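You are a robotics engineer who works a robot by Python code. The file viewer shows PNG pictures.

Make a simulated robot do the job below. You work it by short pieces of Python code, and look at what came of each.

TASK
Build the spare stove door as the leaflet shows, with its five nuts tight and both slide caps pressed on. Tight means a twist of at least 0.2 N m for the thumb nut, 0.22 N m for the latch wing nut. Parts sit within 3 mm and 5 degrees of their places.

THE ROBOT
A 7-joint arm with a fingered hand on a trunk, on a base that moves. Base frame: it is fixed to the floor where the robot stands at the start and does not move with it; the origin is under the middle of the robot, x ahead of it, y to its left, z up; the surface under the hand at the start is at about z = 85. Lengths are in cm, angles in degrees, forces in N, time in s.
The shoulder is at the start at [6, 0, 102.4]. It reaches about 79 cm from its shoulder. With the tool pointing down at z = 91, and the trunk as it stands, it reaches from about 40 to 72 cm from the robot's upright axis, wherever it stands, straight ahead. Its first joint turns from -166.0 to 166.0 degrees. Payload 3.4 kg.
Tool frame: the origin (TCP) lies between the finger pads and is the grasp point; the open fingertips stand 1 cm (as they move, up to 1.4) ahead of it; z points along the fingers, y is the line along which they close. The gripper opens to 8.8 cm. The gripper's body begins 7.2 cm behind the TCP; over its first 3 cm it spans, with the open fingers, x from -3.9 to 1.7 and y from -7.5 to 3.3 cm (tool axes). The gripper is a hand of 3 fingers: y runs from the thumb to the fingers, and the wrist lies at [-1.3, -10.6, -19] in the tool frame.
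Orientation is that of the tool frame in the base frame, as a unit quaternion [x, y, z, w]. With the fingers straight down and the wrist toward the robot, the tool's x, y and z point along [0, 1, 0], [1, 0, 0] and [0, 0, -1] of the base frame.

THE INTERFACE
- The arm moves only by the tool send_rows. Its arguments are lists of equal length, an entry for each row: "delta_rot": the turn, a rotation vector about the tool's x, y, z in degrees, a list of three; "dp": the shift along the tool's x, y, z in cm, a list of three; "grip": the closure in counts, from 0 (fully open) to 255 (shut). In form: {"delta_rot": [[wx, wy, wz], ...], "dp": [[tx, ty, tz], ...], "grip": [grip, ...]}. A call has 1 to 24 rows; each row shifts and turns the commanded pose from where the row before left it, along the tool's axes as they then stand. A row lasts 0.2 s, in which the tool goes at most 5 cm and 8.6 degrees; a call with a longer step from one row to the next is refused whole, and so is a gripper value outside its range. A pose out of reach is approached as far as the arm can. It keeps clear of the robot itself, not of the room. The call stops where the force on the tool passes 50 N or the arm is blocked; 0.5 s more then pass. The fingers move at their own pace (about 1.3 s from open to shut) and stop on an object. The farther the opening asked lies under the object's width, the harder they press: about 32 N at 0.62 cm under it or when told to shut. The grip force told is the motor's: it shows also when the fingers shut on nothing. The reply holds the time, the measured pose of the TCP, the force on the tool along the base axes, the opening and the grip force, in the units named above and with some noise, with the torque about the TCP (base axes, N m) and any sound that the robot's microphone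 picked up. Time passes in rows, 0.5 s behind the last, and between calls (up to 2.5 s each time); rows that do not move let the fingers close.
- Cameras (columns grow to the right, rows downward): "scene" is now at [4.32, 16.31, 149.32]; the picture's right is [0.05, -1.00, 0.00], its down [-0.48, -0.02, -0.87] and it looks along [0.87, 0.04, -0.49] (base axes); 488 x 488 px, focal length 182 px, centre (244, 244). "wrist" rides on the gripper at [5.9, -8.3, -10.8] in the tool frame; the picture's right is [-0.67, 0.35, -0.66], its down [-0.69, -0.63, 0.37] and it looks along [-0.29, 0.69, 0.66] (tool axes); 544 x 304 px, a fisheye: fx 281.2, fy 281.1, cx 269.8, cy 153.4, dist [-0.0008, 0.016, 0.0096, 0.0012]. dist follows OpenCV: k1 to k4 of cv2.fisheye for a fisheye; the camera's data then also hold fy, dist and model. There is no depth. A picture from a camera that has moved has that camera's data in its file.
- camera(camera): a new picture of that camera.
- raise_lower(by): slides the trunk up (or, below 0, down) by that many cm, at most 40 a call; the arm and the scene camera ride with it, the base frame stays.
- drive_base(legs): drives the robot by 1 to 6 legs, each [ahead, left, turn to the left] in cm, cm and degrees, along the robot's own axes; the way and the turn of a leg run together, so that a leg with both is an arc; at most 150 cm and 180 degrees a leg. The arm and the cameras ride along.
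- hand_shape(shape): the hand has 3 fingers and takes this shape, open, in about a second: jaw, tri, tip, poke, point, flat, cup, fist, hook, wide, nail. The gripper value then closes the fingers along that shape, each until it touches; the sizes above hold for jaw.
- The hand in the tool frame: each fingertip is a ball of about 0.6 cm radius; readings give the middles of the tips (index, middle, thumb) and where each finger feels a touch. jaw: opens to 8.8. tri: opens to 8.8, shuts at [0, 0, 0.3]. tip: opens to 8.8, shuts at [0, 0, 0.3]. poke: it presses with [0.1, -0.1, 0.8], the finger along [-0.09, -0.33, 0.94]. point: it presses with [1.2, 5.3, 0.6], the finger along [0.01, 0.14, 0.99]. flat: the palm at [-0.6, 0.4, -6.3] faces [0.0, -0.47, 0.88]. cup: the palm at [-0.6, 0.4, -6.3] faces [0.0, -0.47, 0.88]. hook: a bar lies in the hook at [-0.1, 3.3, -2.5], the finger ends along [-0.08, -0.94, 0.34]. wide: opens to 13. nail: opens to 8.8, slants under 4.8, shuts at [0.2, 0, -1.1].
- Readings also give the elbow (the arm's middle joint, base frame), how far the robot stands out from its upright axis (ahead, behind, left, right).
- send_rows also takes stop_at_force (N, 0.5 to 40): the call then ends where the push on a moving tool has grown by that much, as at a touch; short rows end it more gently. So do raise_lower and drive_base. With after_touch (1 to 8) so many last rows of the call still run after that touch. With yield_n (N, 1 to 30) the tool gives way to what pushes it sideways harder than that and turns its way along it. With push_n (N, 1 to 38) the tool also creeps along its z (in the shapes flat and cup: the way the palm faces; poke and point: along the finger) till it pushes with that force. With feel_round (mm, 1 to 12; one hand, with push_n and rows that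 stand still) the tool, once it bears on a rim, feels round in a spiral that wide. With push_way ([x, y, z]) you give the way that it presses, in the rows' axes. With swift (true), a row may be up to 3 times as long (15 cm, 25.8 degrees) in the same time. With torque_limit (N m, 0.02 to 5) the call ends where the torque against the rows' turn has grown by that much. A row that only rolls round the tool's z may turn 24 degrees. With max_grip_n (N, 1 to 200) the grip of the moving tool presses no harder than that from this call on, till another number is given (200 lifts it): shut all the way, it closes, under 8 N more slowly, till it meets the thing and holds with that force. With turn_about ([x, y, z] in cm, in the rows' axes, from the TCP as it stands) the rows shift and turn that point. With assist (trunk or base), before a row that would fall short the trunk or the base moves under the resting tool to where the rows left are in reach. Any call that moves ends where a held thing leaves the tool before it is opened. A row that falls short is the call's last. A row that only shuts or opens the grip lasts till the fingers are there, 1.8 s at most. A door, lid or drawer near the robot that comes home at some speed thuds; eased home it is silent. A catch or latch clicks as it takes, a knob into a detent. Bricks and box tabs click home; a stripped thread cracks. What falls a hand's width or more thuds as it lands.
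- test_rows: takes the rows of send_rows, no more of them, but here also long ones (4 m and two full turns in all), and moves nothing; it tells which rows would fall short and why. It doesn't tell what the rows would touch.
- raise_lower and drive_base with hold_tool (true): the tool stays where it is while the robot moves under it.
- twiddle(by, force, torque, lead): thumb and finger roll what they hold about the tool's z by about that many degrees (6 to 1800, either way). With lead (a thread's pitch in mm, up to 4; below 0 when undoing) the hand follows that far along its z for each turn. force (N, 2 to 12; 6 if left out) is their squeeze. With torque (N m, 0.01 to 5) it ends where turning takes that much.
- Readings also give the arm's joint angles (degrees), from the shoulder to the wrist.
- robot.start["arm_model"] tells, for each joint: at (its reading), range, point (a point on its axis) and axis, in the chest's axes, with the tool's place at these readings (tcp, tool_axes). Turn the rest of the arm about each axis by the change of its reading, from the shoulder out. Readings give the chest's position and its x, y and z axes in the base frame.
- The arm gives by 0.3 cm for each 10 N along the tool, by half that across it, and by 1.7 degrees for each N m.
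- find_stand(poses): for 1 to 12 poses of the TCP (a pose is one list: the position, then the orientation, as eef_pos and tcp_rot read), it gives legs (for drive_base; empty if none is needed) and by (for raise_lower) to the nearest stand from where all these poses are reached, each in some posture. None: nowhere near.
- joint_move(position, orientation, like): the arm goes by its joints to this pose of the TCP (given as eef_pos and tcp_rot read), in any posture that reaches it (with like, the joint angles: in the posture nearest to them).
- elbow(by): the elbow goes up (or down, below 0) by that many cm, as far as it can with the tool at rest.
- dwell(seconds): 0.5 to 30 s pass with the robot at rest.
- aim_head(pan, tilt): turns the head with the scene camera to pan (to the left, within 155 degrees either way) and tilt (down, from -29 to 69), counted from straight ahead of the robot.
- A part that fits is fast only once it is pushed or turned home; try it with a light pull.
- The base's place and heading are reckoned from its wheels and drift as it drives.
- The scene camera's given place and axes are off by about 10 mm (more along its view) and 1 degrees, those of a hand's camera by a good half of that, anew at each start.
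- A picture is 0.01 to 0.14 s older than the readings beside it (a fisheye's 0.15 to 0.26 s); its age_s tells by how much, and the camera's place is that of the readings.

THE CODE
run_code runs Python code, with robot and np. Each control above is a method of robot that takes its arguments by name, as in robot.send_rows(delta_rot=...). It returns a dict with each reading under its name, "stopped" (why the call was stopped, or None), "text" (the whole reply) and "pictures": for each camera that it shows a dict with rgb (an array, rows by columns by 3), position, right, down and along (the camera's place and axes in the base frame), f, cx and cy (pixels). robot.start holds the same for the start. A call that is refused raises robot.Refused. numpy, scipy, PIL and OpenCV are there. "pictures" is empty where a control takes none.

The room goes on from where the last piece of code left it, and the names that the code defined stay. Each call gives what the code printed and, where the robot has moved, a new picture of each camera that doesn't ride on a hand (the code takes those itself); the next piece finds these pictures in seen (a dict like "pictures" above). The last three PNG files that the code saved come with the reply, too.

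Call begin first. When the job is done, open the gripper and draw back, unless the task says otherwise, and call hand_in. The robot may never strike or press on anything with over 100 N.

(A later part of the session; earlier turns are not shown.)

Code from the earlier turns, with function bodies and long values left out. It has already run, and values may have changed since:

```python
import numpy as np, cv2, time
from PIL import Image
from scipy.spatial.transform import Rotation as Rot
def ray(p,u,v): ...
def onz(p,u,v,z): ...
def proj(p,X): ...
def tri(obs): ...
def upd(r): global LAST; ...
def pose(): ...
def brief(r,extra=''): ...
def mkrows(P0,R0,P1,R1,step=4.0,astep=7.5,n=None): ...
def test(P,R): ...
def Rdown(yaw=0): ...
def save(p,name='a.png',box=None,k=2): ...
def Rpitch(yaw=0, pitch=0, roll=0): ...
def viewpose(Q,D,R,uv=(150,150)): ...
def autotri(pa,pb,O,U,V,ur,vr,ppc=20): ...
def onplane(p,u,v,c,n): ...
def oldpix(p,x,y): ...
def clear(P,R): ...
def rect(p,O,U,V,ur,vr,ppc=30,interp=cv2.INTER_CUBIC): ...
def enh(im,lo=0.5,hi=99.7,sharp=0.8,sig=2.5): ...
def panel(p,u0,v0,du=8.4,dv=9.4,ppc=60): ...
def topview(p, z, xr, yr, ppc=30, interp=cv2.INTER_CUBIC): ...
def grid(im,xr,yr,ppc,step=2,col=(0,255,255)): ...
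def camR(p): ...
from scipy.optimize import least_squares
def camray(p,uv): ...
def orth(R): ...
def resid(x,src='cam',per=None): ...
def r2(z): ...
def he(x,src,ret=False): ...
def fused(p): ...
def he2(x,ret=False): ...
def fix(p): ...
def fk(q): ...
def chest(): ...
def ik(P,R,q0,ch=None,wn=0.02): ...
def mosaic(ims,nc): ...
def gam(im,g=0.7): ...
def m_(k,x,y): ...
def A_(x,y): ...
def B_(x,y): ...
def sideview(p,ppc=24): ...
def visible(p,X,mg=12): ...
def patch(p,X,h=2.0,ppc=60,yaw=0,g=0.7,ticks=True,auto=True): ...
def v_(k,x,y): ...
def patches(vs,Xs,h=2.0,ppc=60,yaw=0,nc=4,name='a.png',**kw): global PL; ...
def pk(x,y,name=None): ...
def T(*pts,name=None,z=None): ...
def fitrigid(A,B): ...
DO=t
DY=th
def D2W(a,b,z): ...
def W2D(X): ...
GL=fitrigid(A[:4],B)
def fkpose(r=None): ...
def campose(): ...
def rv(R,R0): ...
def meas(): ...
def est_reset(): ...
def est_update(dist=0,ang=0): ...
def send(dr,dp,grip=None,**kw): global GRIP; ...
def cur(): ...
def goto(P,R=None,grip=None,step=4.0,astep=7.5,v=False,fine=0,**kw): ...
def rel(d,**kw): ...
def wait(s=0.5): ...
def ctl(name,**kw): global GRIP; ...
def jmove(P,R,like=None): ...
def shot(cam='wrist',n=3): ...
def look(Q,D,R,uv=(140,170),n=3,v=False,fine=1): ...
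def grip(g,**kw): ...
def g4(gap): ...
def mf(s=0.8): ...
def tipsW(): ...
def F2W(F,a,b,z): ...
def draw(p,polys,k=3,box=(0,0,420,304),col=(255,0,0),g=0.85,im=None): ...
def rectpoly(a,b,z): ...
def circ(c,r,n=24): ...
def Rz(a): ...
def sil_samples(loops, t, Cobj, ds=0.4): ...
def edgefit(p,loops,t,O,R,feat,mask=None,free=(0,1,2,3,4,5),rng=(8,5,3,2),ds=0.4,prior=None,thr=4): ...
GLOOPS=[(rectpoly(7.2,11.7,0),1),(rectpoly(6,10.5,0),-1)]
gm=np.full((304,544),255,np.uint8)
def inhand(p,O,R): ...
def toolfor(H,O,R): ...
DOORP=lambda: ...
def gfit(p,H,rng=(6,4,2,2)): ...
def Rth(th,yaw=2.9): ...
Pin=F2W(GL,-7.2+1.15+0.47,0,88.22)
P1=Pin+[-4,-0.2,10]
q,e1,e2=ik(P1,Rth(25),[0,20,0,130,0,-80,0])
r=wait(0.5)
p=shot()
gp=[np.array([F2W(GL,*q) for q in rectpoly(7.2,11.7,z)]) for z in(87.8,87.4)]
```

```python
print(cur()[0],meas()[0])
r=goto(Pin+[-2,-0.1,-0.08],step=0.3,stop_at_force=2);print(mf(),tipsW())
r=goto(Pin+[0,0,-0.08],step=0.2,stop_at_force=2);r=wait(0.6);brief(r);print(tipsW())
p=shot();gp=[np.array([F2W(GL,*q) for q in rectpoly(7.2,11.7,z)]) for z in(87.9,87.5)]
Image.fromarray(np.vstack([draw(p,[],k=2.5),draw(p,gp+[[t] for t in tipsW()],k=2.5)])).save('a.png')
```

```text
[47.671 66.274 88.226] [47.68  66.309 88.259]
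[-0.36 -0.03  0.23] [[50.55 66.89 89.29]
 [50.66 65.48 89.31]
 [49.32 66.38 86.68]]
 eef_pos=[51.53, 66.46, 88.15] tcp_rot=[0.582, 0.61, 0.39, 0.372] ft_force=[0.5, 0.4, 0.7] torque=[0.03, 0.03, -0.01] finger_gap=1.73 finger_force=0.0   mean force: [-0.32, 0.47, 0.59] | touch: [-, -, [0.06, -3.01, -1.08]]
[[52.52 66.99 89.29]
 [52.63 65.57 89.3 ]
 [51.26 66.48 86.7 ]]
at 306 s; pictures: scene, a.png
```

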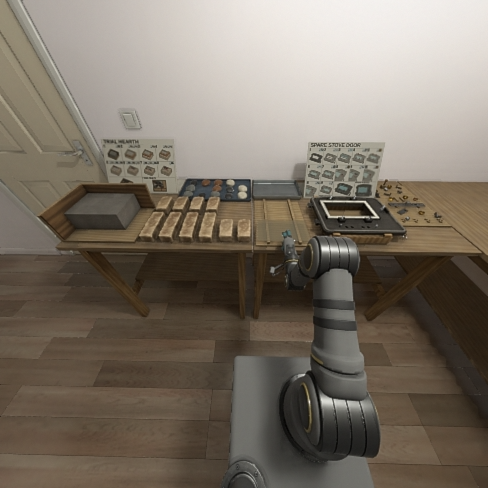

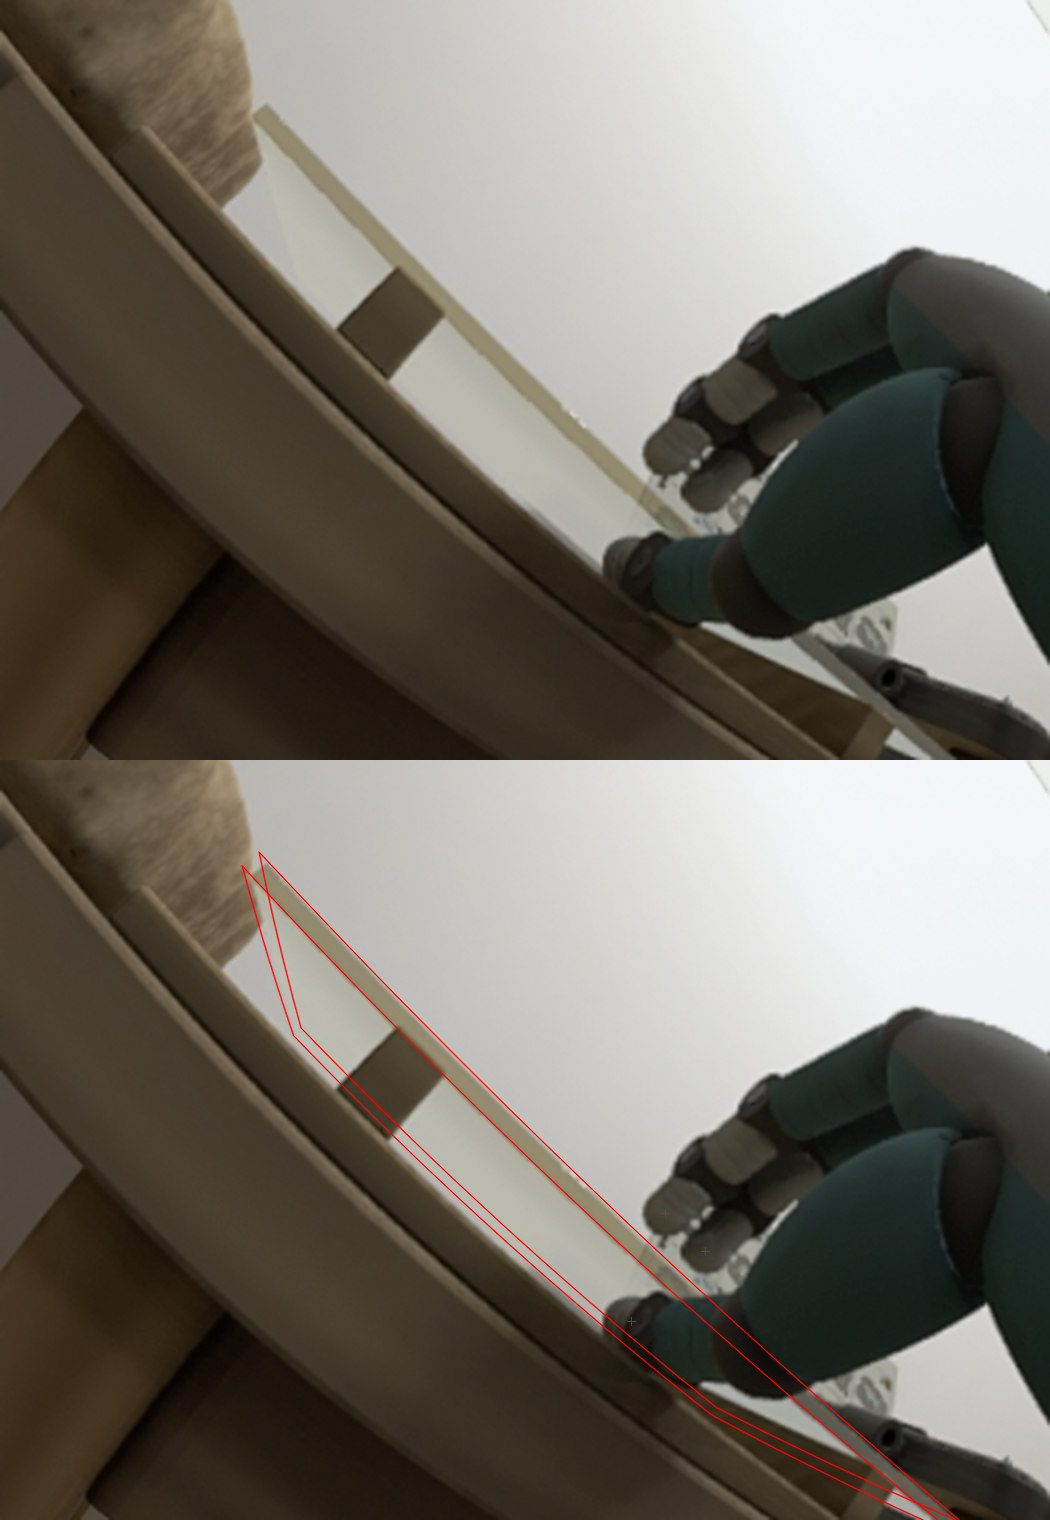

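```python
r=rel([0.15,0,0.12],step=0.1)
r=send([[0,0,0]]*6,[[0,0,0]]*6,[212,220,228,236,244,255],max_grip_n=26);r=wait(0.7);brief(r);print(tipsW())
p1_=shot()
PIV=F2W(GL,7.3,0,87.5);P0_,_=cur();ex=Rz(2.9)@[1,0,0]
def arcP(piv,L,th,off=0.2,ex=ex): 
    t=np.radians(th);return piv+L*(-np.cos(t)*ex+np.sin(t)*np.array([0,0,1]))+off*(np.sin(t)*ex+np.cos(t)*np.array([0,0,1]))
d=P0_-PIV;L=np.linalg.norm(d);th0=np.degrees(np.arctan2(d[2],-d@ex))-0.9;print(L,th0)
def path(poses,grip=None,**kw):
    P0,R0=cur();dr=[];dp=[]
    for P,R in poses:
        a,b=mkrows(P0,R0,P,R);dr+=a;dp+=b;P0,R0=P,R
    for i in range(0,len(dr),24):
        r=send(dr[i:i+24],dp[i:i+24],grip,**kw)
        if r.get('stopped') or 'out of reach' in r['text']: brief(r,'path');break
    return r
r=path([(arcP(PIV,L,t),Rth(25)) for t in np.linspace(th0,25,13)[1:]],stop_at_force=8);r=wait(0.6);brief(r);print(r['fingertips'])
p2_=shot()
Image.fromarray(np.vstack([draw(p1_,[],k=2.5),draw(p2_,[],k=2.5)])).save('a.png')
```

```text
eef_pos=[51.77, 66.37, 88.18] tcp_rot=[0.581, 0.609, 0.39, 0.374] ft_force=[-0.9, 1.0, 0.4] torque=[-0.03, -0.15, 0.02] finger_gap=0.78 finger_force=26.1   mean force: [-0.17, 1.02, -0.11] | touch: [[0.29, 0.31, 0.36], [-1.2, 0.48, 0.72], [0.01, -0.21, -0.09]]
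[[52.25 66.82 88.72]
 [52.35 65.55 88.83]
 [51.74 66.47 87.75]]
12.77103735705583 2.38729855678618
 eef_pos=[53.08, 66.42, 93.1] tcp_rot=[0.58, 0.613, 0.389, 0.37] ft_force=[-0.1, 0.5, -1.7] torque=[0.08, -0.03, 0.0] finger_gap=0.71 finger_force=26.4   mean force: [-0.33, -0.76, -2.03] | touch: [[0.36, 0.4, 0.13], [-0.89, 0.39, 0.16], [0.02, 0.11, -0.05]]
[[0.46, 0.7, 0.23], [-0.94, 0.71, 0.16], [0.01, -0.4, -0.01]]
at 312 s; pictures: scene, a.png
```

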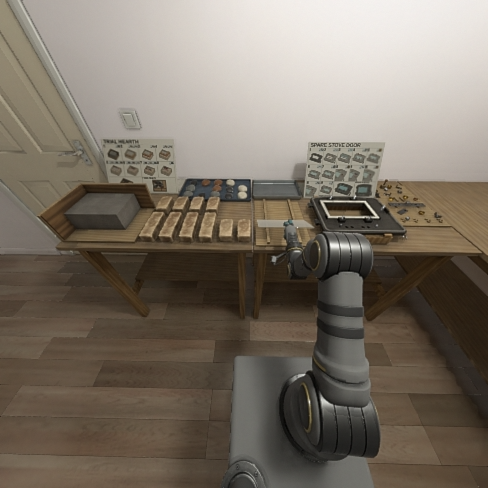

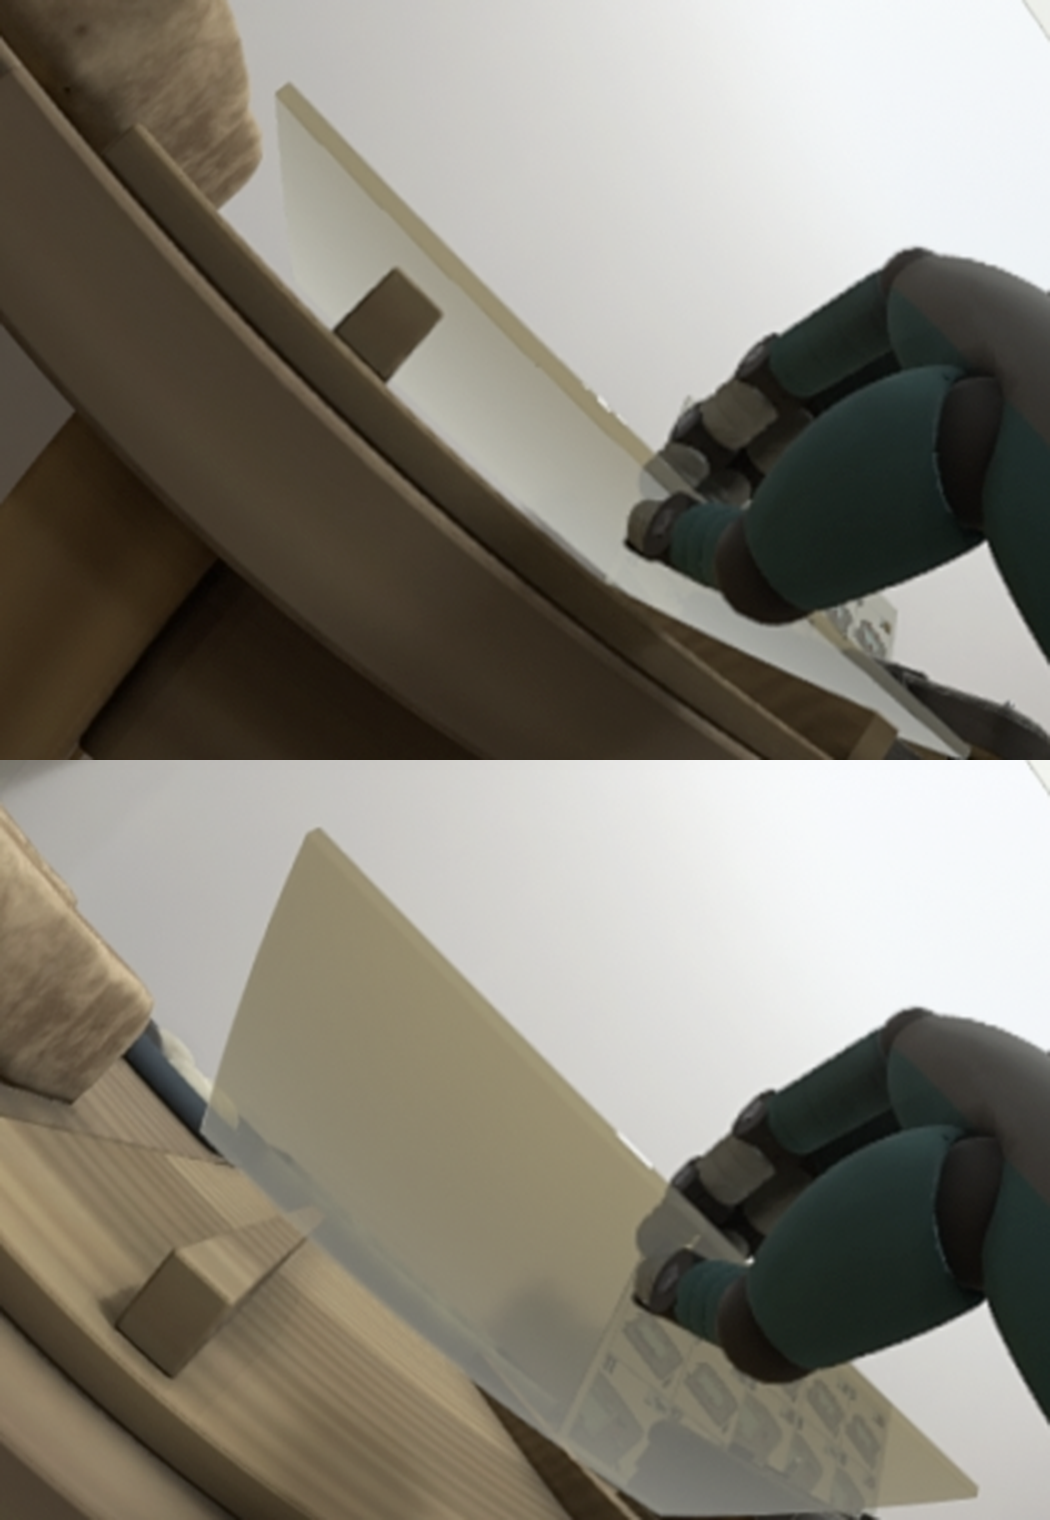

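```python
def pnp(p,pts,O,R,k=2.5,off=(0,0),prior=None):
    X=np.array([a for a,b in pts],float);uv=(np.array([b for a,b in pts],float)-off+.5)/k-.5
    def ap(x): return O+x[:3],Rot.from_rotvec(np.radians(x[3:])).as_matrix()@R
    def f(x):
        o,r_=ap(x);e=(proj(p,o+X@r_.T)-uv).ravel();return e if prior is None else np.r_[e,x/np.array(prior)*.5]
    s=least_squares(f,np.zeros(6));return (*ap(s.x),s.fun.round(1))
def Rgl(th,yaw=2.9): return Rz(yaw)@Rot.from_euler('y',th,degrees=True).as_matrix()
O,R,res=pnp(p2_,[((-7.2,11.7,0),(319,68)),((-7.2,11.7,-.4),(308,74)),((7.2,11.7,-.4),(202,370)),((-7.2,-11.7,0),(976,724)),((-7.2,-11.7,-.4),(978,737)),((7.2,-11.7,-.4),(660,752))],arcP(PIV,7.2,25,.4),Rgl(25))
print(O,rv(Rz(2.9).T@R,np.eye(3)),res,'TCP in glass',R.T@(p2_['P']-O),'far edge',O+R@[7.2,0,-.4])
HG=inhand(p2_,O,R)
r=path([(arcP(PIV,L,t),Rth(t)) for t in np.linspace(25,55,13)[1:]],stop_at_force=8);r=wait(0.6);brief(r);print(r['fingertips'],r['joint angles'])
p1_=shot()
r=path([(arcP(PIV,L,t),Rth(t)) for t in np.linspace(55,80,13)[1:]],stop_at_force=8);r=wait(0.6);brief(r);print(r['fingertips'],r['joint angles'])
p2_=shot()
def glasspoly(O,R): return [O+rectpoly(7.2,11.7,z)@R.T for z in(0,-.4)]
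Image.fromarray(np.vstack([draw(p,glasspoly(p['P']+p['R']@HG[0],p['R']@HG[1]),k=2.5) for p in(p1_,p2_)])).save('a.png')
```

```text
[58.382 66.548 91.05 ] [ 0.066 25.365  0.103] [ 0.8 -0.3 -0.7  0.1  0.   0.2  0.6  0.2 -0.9 -0.2  0.2 -0. ] TCP in glass [-5.665  0.229 -0.449] far edge [64.707 66.884 87.604]
 eef_pos=[57.28, 66.71, 98.19] tcp_rot=[0.658, 0.692, 0.216, 0.206] ft_force=[-0.7, -0.2, -1.5] torque=[0.0, 0.0, -0.02] finger_gap=0.72 finger_force=26.1   mean force: [-0.27, 0.61, -1.28] | touch: [[0.26, 0.29, 0.23], [-0.65, 0.25, 0.18], [0.08, -0.07, 0.0]]
[[0.27, 0.55, 0.19], [-0.8, 0.7, 0.2], [0.01, -0.4, -0.01]] [4.3, 29.1, 1.6, 95.7, -8.6, -16.5, 6.6]
 eef_pos=[62.51, 67.16, 100.11] tcp_rot=[0.686, 0.723, 0.062, 0.06] ft_force=[0.1, -0.6, 0.9] torque=[-0.04, -0.01, 0.03] finger_gap=0.72 finger_force=26.2   mean force: [-0.67, -0.89, 1.88] | touch: [[0.33, 0.32, 0.11], [-0.95, 0.29, 0.06], [0.04, -0.12, 0.03]]
[[0.31, 0.62, 0.12], [-0.95, 0.72, 0.07], [0.04, -0.36, 0.12]] [7.3, 53.6, 13.5, 38.4, -11.8, 41.8, 1.3]
at 320 s; pictures: scene, a.png
```

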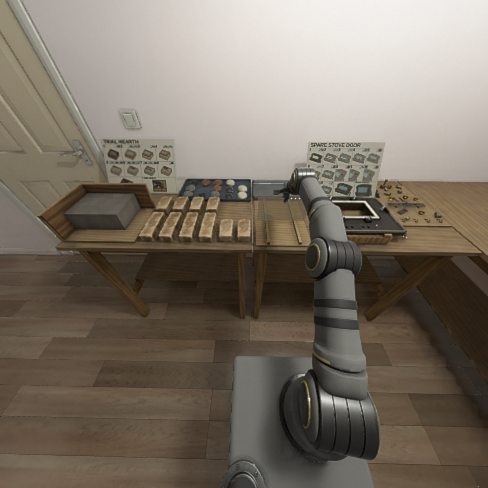

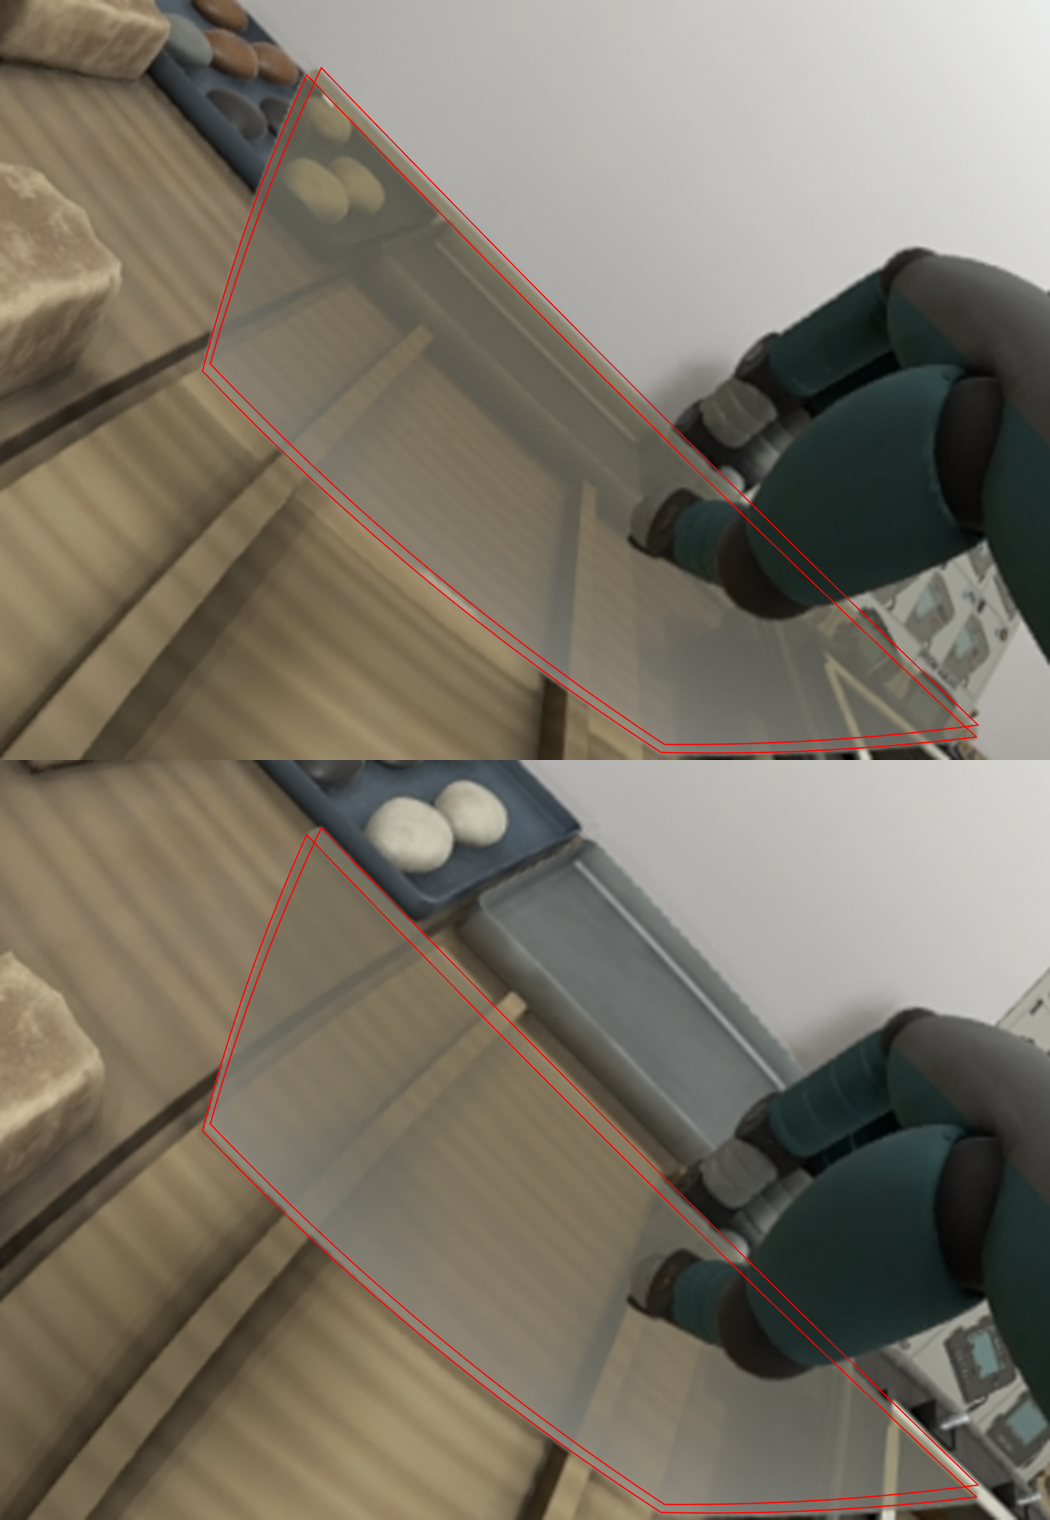

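```python
r=goto(cur()[0]+[-0.2,0,1.0],step=0.15);r=wait(1.5);brief(r);p1_=shot()
r=goto(cur()[0]+[-1.0,0,0.6],Rth(84),step=0.2,astep=0.6);r=wait(3);brief(r);print(r['fingertips'],r['joint angles']);p2_=shot()
Image.fromarray(np.vstack([draw(p,glasspoly(p['P']+p['R']@HG[0],p['R']@HG[1]),k=2.5) for p in(p1_,p2_)])).save('a.png')
```

```text
eef_pos=[62.36, 67.03, 101.01] tcp_rot=[0.686, 0.723, 0.062, 0.06] ft_force=[0.0, 0.0, -3.0] torque=[-0.01, 0.04, 0.01] finger_gap=0.72 finger_force=26.1   mean force: [-0.06, 0.16, -3.36] | touch: [[0.31, 0.3, 0.08], [-0.96, 0.26, 0.12], [-0.04, -0.1, 0.1]]
 eef_pos=[61.23, 67.04, 101.78] tcp_rot=[0.688, 0.724, 0.041, 0.034] ft_force=[0.5, 0.0, -2.4] torque=[-0.01, -0.02, -0.02] finger_gap=0.44 finger_force=25.6   mean force: [0.03, -0.09, -3.44] | touch: [[0.53, 0.33, 0.23], [-1.01, 0.39, 0.21], [-0.03, -0.16, 0.09]]
[[0.43, 0.7, 0.2], [-0.94, 0.63, 0.22], [0.04, -0.36, 0.11]] [6.7, 54.6, 13.8, 32.1, -11.2, 50.8, 0.5]
at 329 s; pictures: scene, a.png
```

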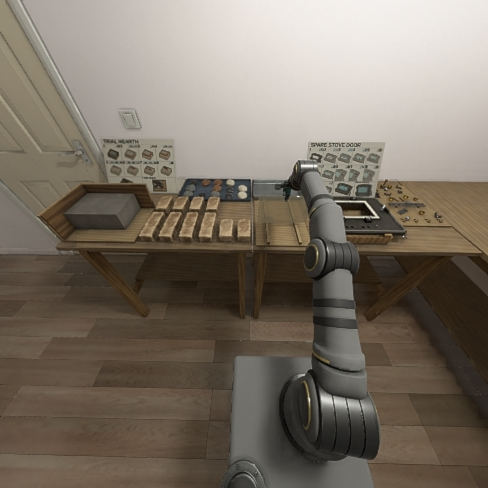

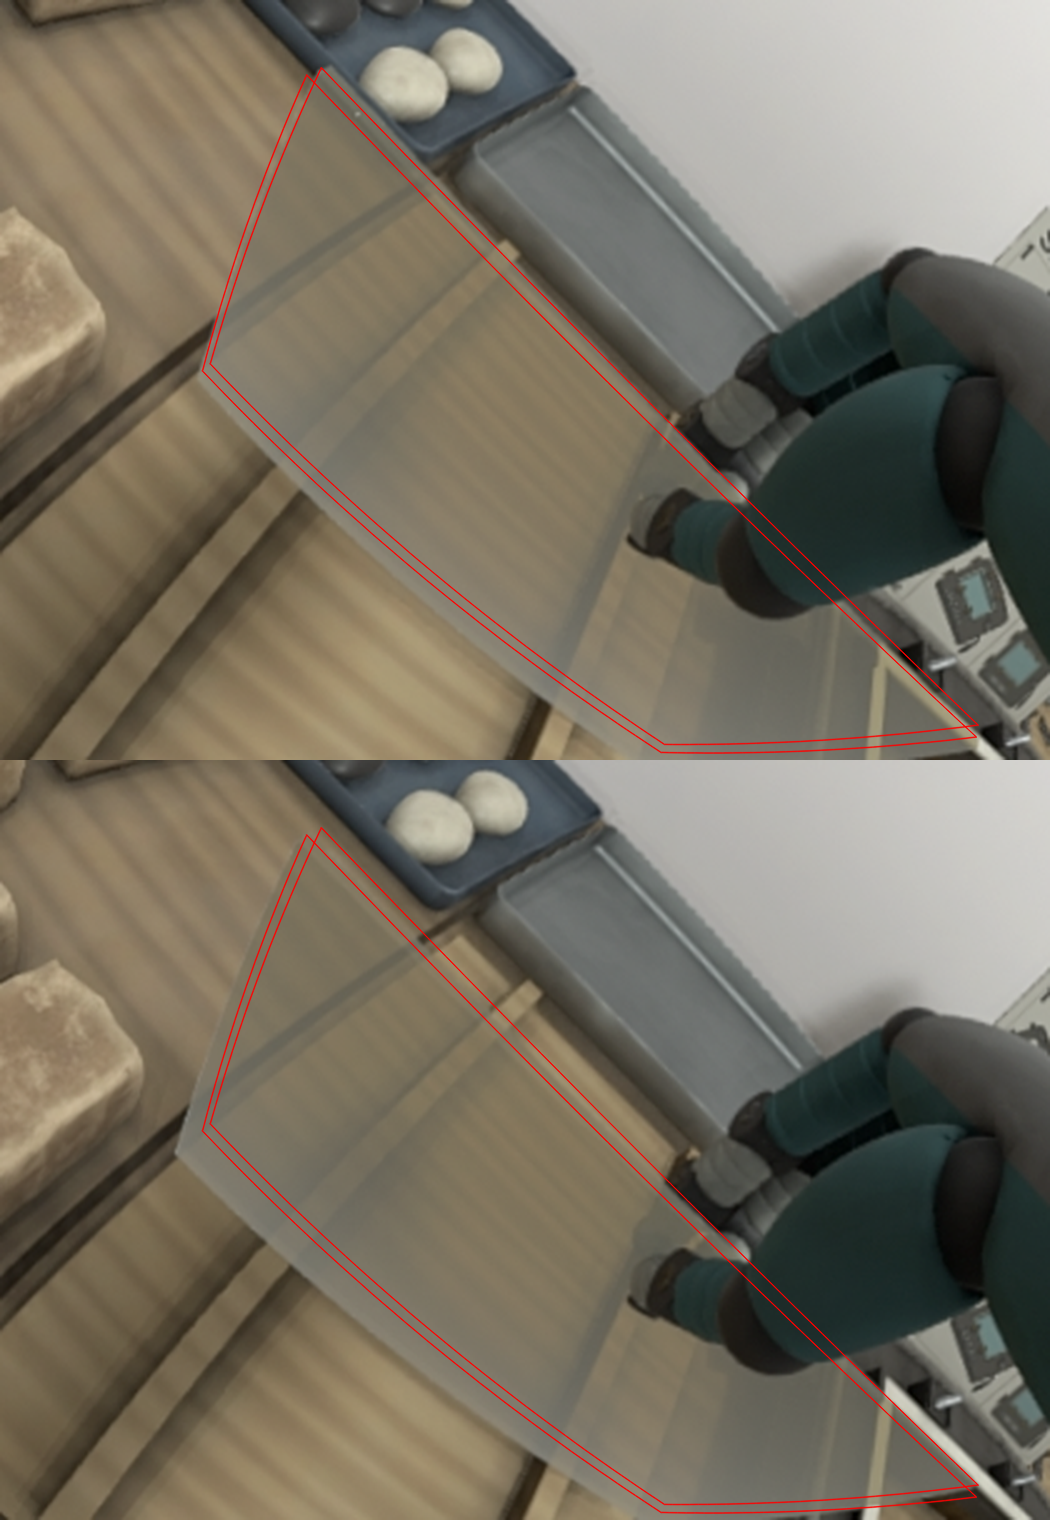

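```python
r=ctl('raise_lower',by=8.5,stop_at_force=12);r=wait(2);brief(r);print(r['fingertips'],r['chest position']);p1_=shot()
Image.fromarray(np.vstack([draw(p,glasspoly(p['P']+p['R']@HG[0],p['R']@HG[1]),k=2.5) for p in(p2_,p1_)])).save('a.png')
```

```text
eef_pos=[61.32, 67.14, 110.25] tcp_rot=[0.688, 0.724, 0.041, 0.034] ft_force=[0.5, -0.3, -2.8] torque=[0.01, 0.02, 0.0] finger_gap=0.49 finger_force=26.0   mean force: [-0.21, -0.06, -3.28] | touch: [[0.48, 0.28, 0.21], [-0.92, 0.25, 0.11], [-0.1, -0.12, 0.1]]
[[0.43, 0.7, 0.2], [-0.92, 0.68, 0.13], [0.04, -0.36, 0.11]] [-10.98, 64.41, 109.77]
at 337 s; pictures: scene, a.png
```

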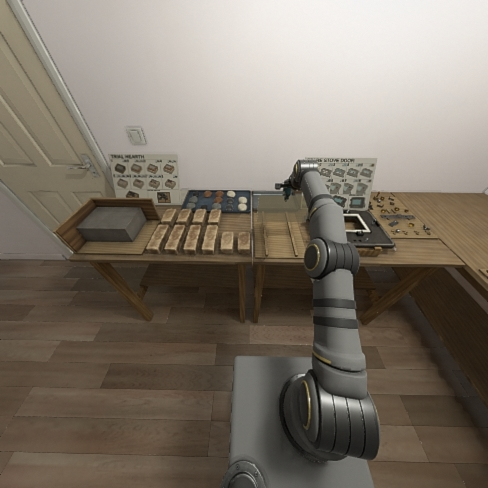

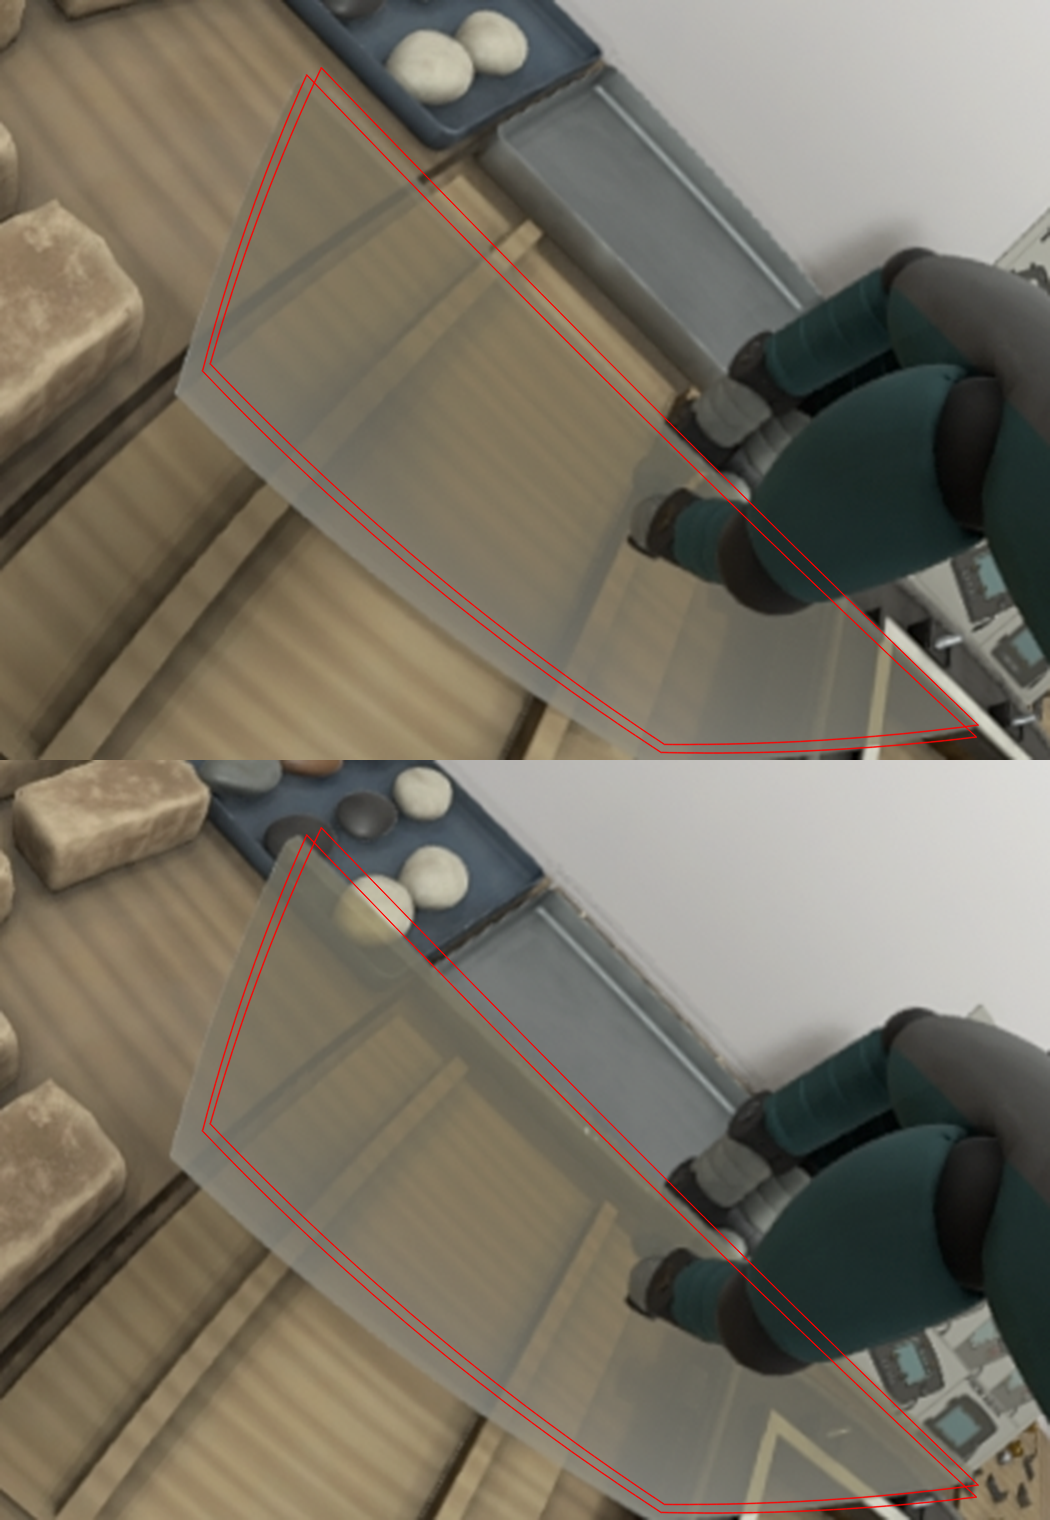

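```python
r=ctl('drive_base',legs=[[15,-32.4,0]]);r=wait(1.0);brief(r);print(r['robot x, y, heading'],r['fingertips'])
p=shot()
gk=lambda:[np.array([D2W(*q) for q in rectpoly(a,b,92.4)]) for a,b in((7.2,11.7),(6,10.5))]
Image.fromarray(draw(p,[],k=3.5)).save('a.png');Image.fromarray(draw(p,gk()+DOORP()[1:],k=3,col=(0,255,0))).save('b.png')
```

```text
eef_pos=[77.72, 35.73, 110.16] tcp_rot=[0.687, 0.725, 0.042, 0.035] ft_force=[0.2, 0.0, -3.5] torque=[0.03, 0.0, 0.02] finger_gap=0.49 finger_force=25.9   mean force: [-0.12, -0.18, -3.46] | touch: [[0.43, 0.35, 0.16], [-0.89, 0.34, 0.12], [0.15, -0.12, 0.11]]
[5.42, 32.88, 3.0] [[0.42, 0.58, 0.19], [-0.91, 0.53, 0.17], [0.18, -0.54, 0.13]]
at 340 s; pictures: scene, a.png, b.png
```

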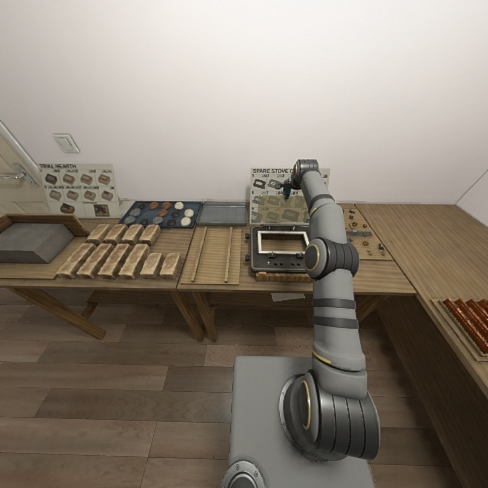

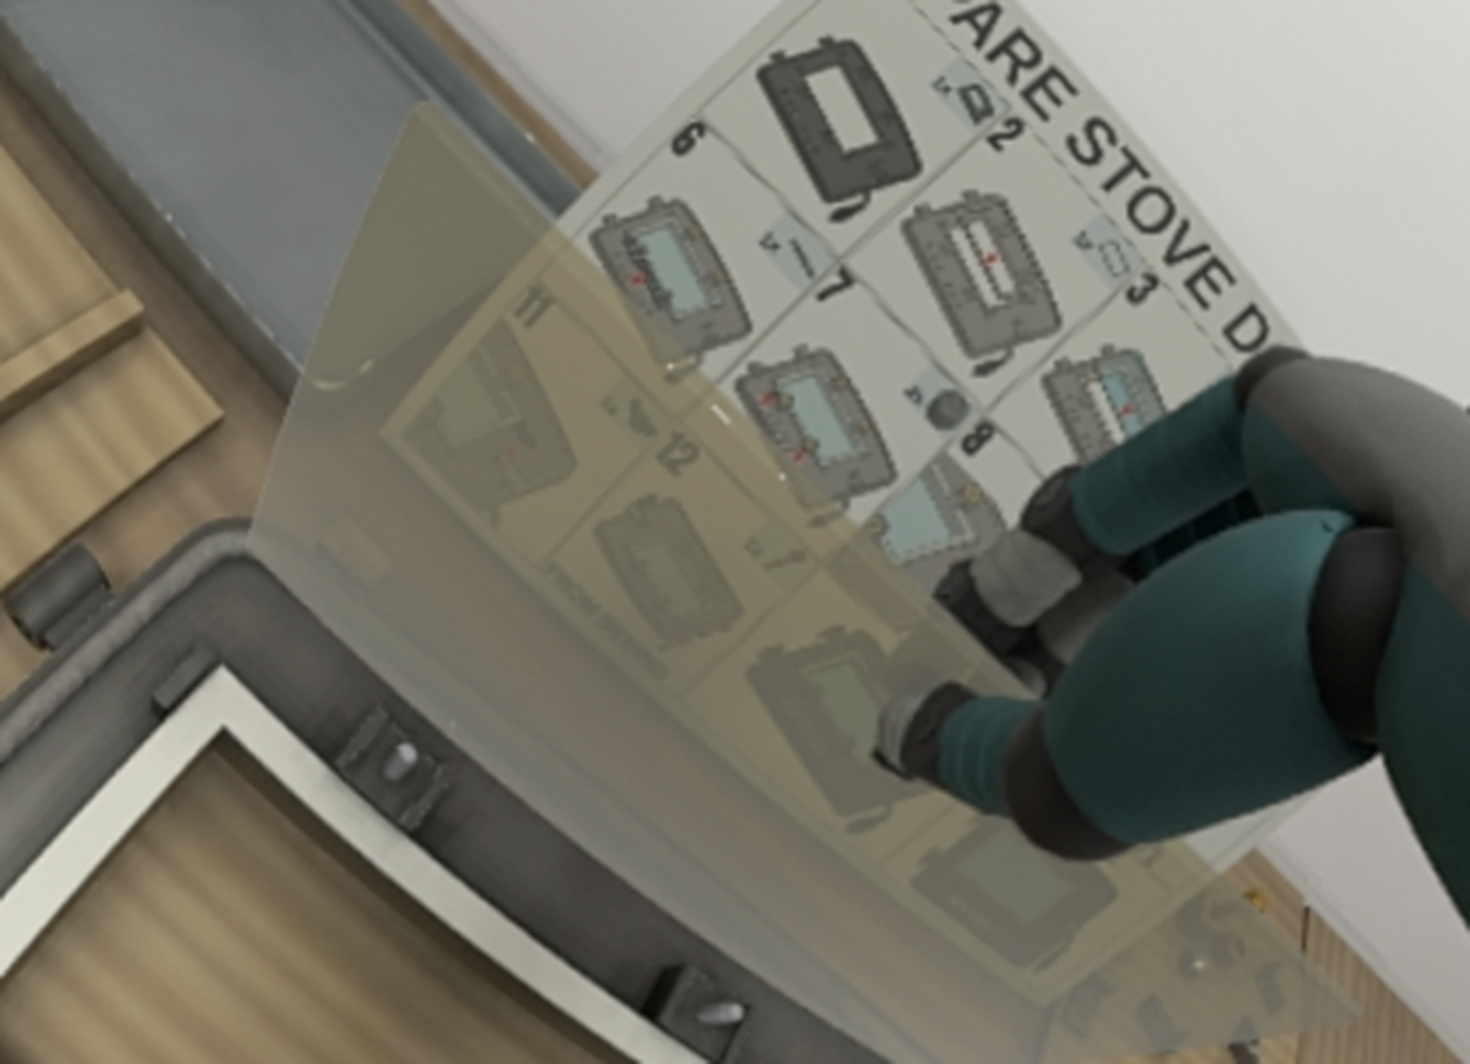

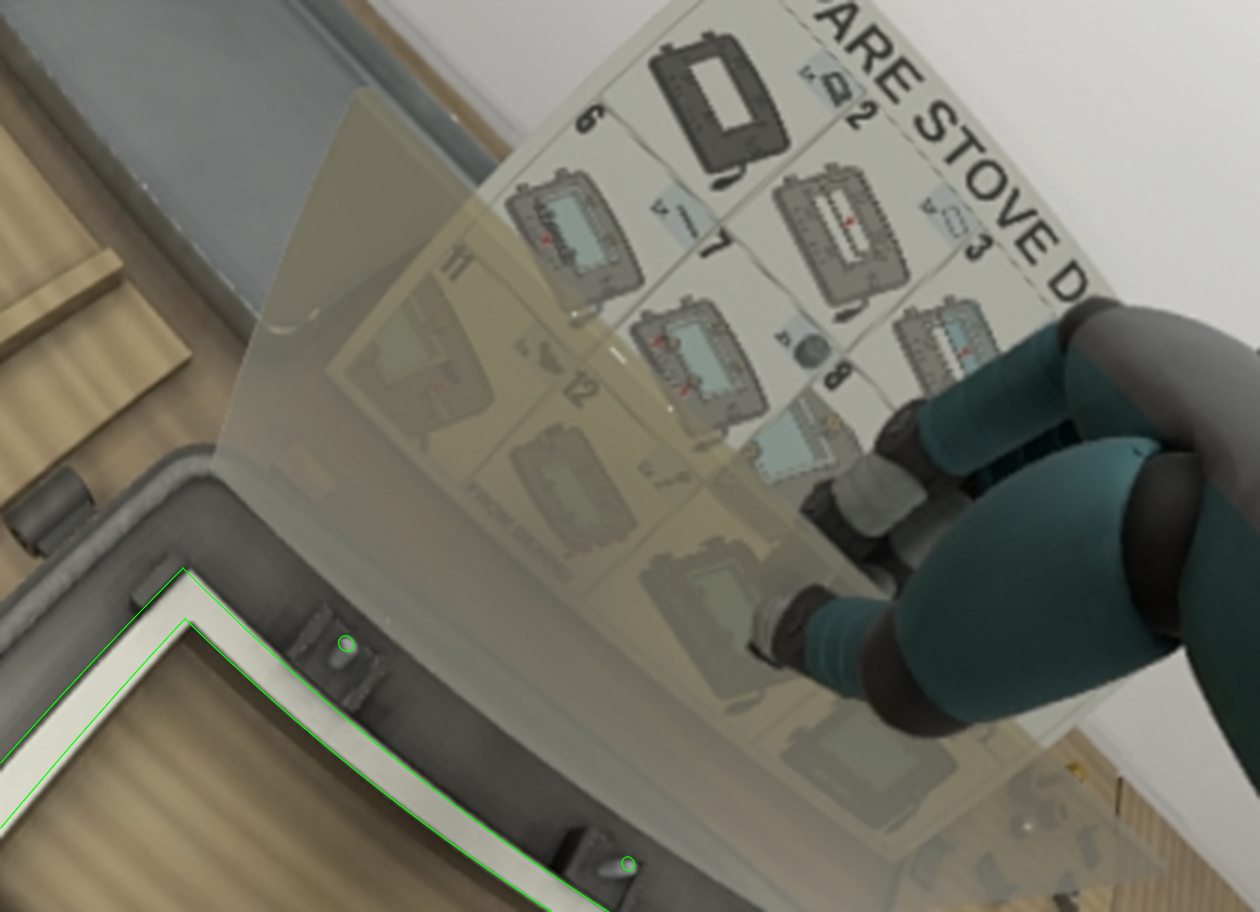

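```python
def doorfit(p,mask=None,rng=(6,4,2,2)):
    lin=(p['rgb'][...,2]/255.)**2.2*255
    return edgefit(p,GLOOPS,0,np.r_[DO,92.4],Rz(DY),lin,gm if mask is None else mask,free=(0,1,5),rng=rng,thr=3)
m=np.zeros((304,544),np.uint8);cv2.fillPoly(m,[np.array([[0,150],[70,165],[240,304],[0,304]])],255)
O,R,info=doorfit(p,m);print(O,rv(R,np.eye(3)),info,DO,DY)
DO2,DY2=O[:2],rv(R,np.eye(3))[2]
def pnl(p,pts,lines,O,R,k=3.5,prior=None):
    X=np.array([a for a,b in pts],float).reshape(-1,3);uv=(np.array([b for a,b in pts],float).reshape(-1,2)+.5)/k-.5
    LD=[(np.array(a,float),np.array(b,float),ray(p,*((np.array(c)+.5)/k-.5))) for a,b,cs in lines for c in cs]
    def ap(x): return O+x[:3],Rot.from_rotvec(np.radians(x[3:])).as_matrix()@R
    def f(x):
        o,r_=ap(x);e=list((proj(p,o+X@r_.T)-uv).ravel())
        for a,b,d in LD:
            n=np.cross(o+r_@a-p['position'],o+r_@b-p['position']);e.append(281*(n@d)/np.linalg.norm(n))
        return np.array(e) if prior is None else np.r_[e,x/np.array(prior)*.5]
    s=least_squares(f,np.zeros(6));return (*ap(s.x),s.fun.round(1))
O,R,res=pnl(p,[((-7.2,11.7,0),(428,101)),((-7.2,11.7,-.4),(414,108)),((7.2,11.7,-.4),(247,546)),((-7.2,-11.7,0),(1362,1012))],
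  [((7.2,11.7,-.4),(7.2,-11.7,-.4),[(420,712),(560,828),(890,1061)]),((-7.2,-11.7,-.4),(7.2,-11.7,-.4),[(1250,1048)])],p['P']+p['R']@HG[0],p['R']@HG[1])
print(O,rv(Rz(2.9).T@R,np.eye(3)),res,'TCP in glass',R.T@(p['P']-O));print([W2D(O+R@[7.2,b,-.4]) for b in(11.7,-11.7)])
Image.fromarray(draw(p,glasspoly(O,R),k=3.5)).save('a.png');Og,Rg=O,R
```

```text
[69.637 34.623 92.4  ] [0.    0.    2.574] (122, np.float64(0.01)) [69.59  34.792] 2.9595804106810046
[ 78.182  35.727 104.48 ] [-0.235 87.629  1.33 ] [ 0.9 -0.3 -0.9  0.4  0.  -0.1  0.2  0.1  0.2 -0.3 -0.2 -0.4] TCP in glass [-5.713  0.182 -0.219]
[array([ 8.33, 12.27, 97.41]), array([  8.72, -11.12,  97.13])]
at 340 s; pictures: a.png
```

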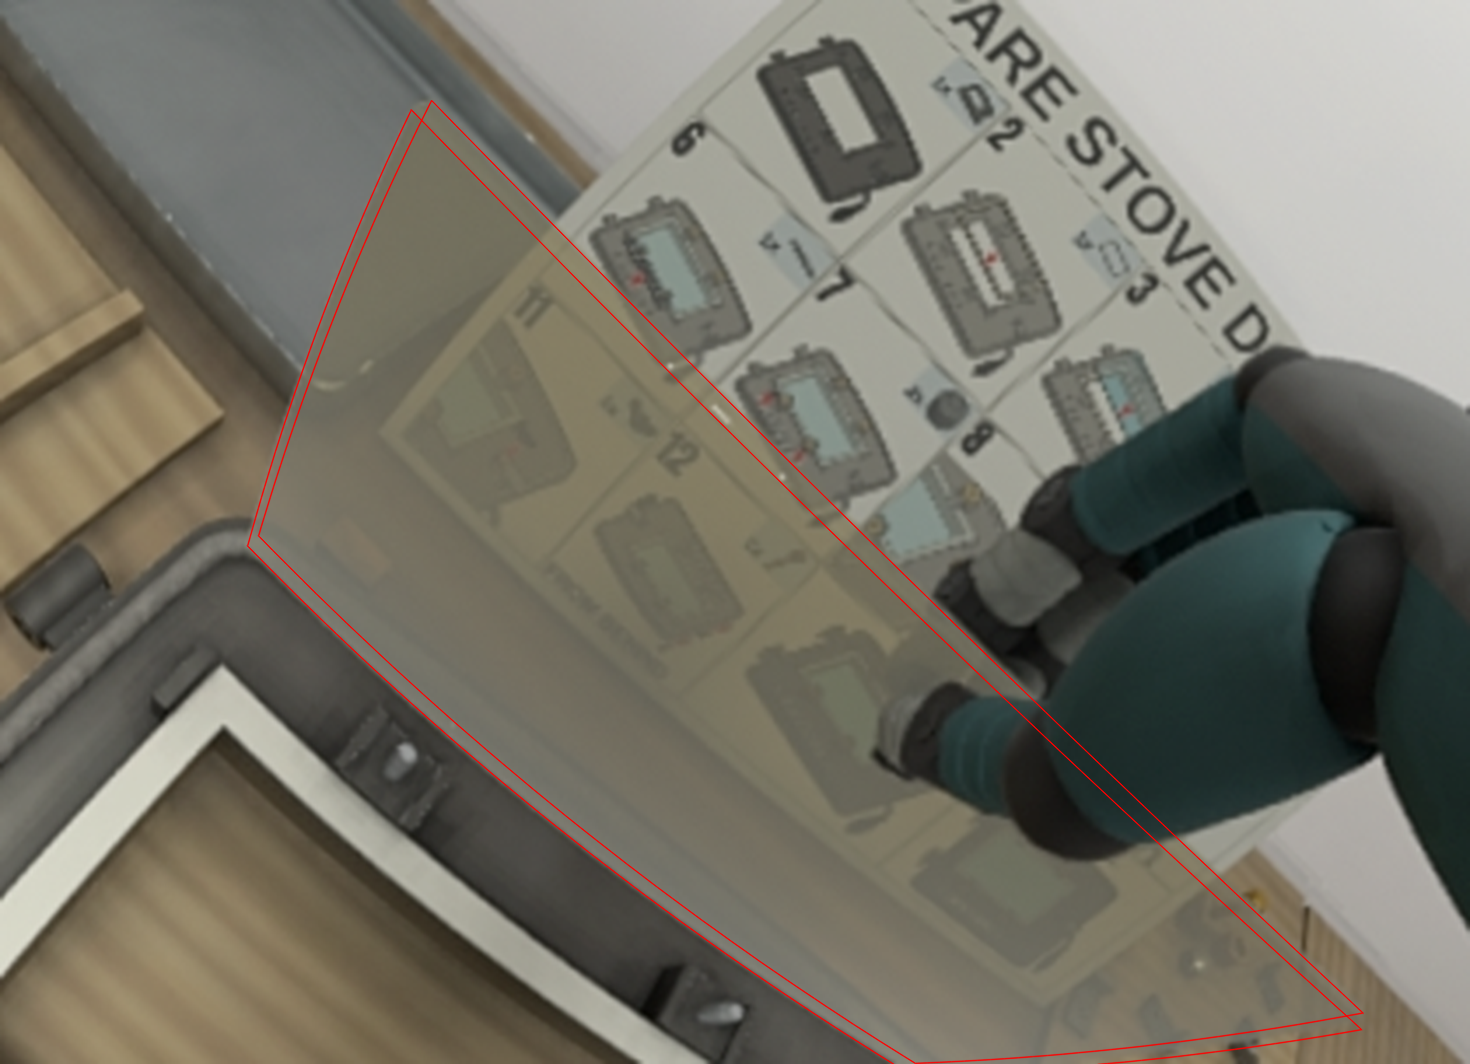

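```python
DO=DO2.copy();DY=2.75
HG=inhand(p,Og,Rg)
def glass_at(a,b,z,th):
    R=Rgl(th,DY);return D2W(a,b,z)-R@[7.2,0,-.4],R
r=goto(*toolfor(HG,*glass_at(6.45,0,96,87.6)),step=0.6,astep=0.5)
r=goto(*toolfor(HG,*glass_at(6.45,0,93.3,87.6)),step=0.4,stop_at_force=3);r=wait(0.8);brief(r)
p=shot()
Image.fromarray(draw(p,[],k=3.5)).save('a.png');Image.fromarray(draw(p,glasspoly(p['P']+p['R']@HG[0],p['R']@HG[1]),im=draw(p,gk()+DOORP()[1:],k=3.5,col=(0,255,0)),k=3.5)).save('b.png')
```

```text
eef_pos=[75.86, 35.09, 106.2] tcp_rot=[0.693, 0.719, 0.038, 0.038] ft_force=[-0.2, -0.2, -3.4] torque=[-0.01, 0.02, 0.03] finger_gap=0.43 finger_force=25.9   mean force: [0.14, -0.21, -3.25] | touch: [[0.41, 0.26, 0.2], [-0.88, 0.27, 0.1], [-0.01, -0.15, 0.17]]
at 344 s; pictures: scene, a.png, b.png
```

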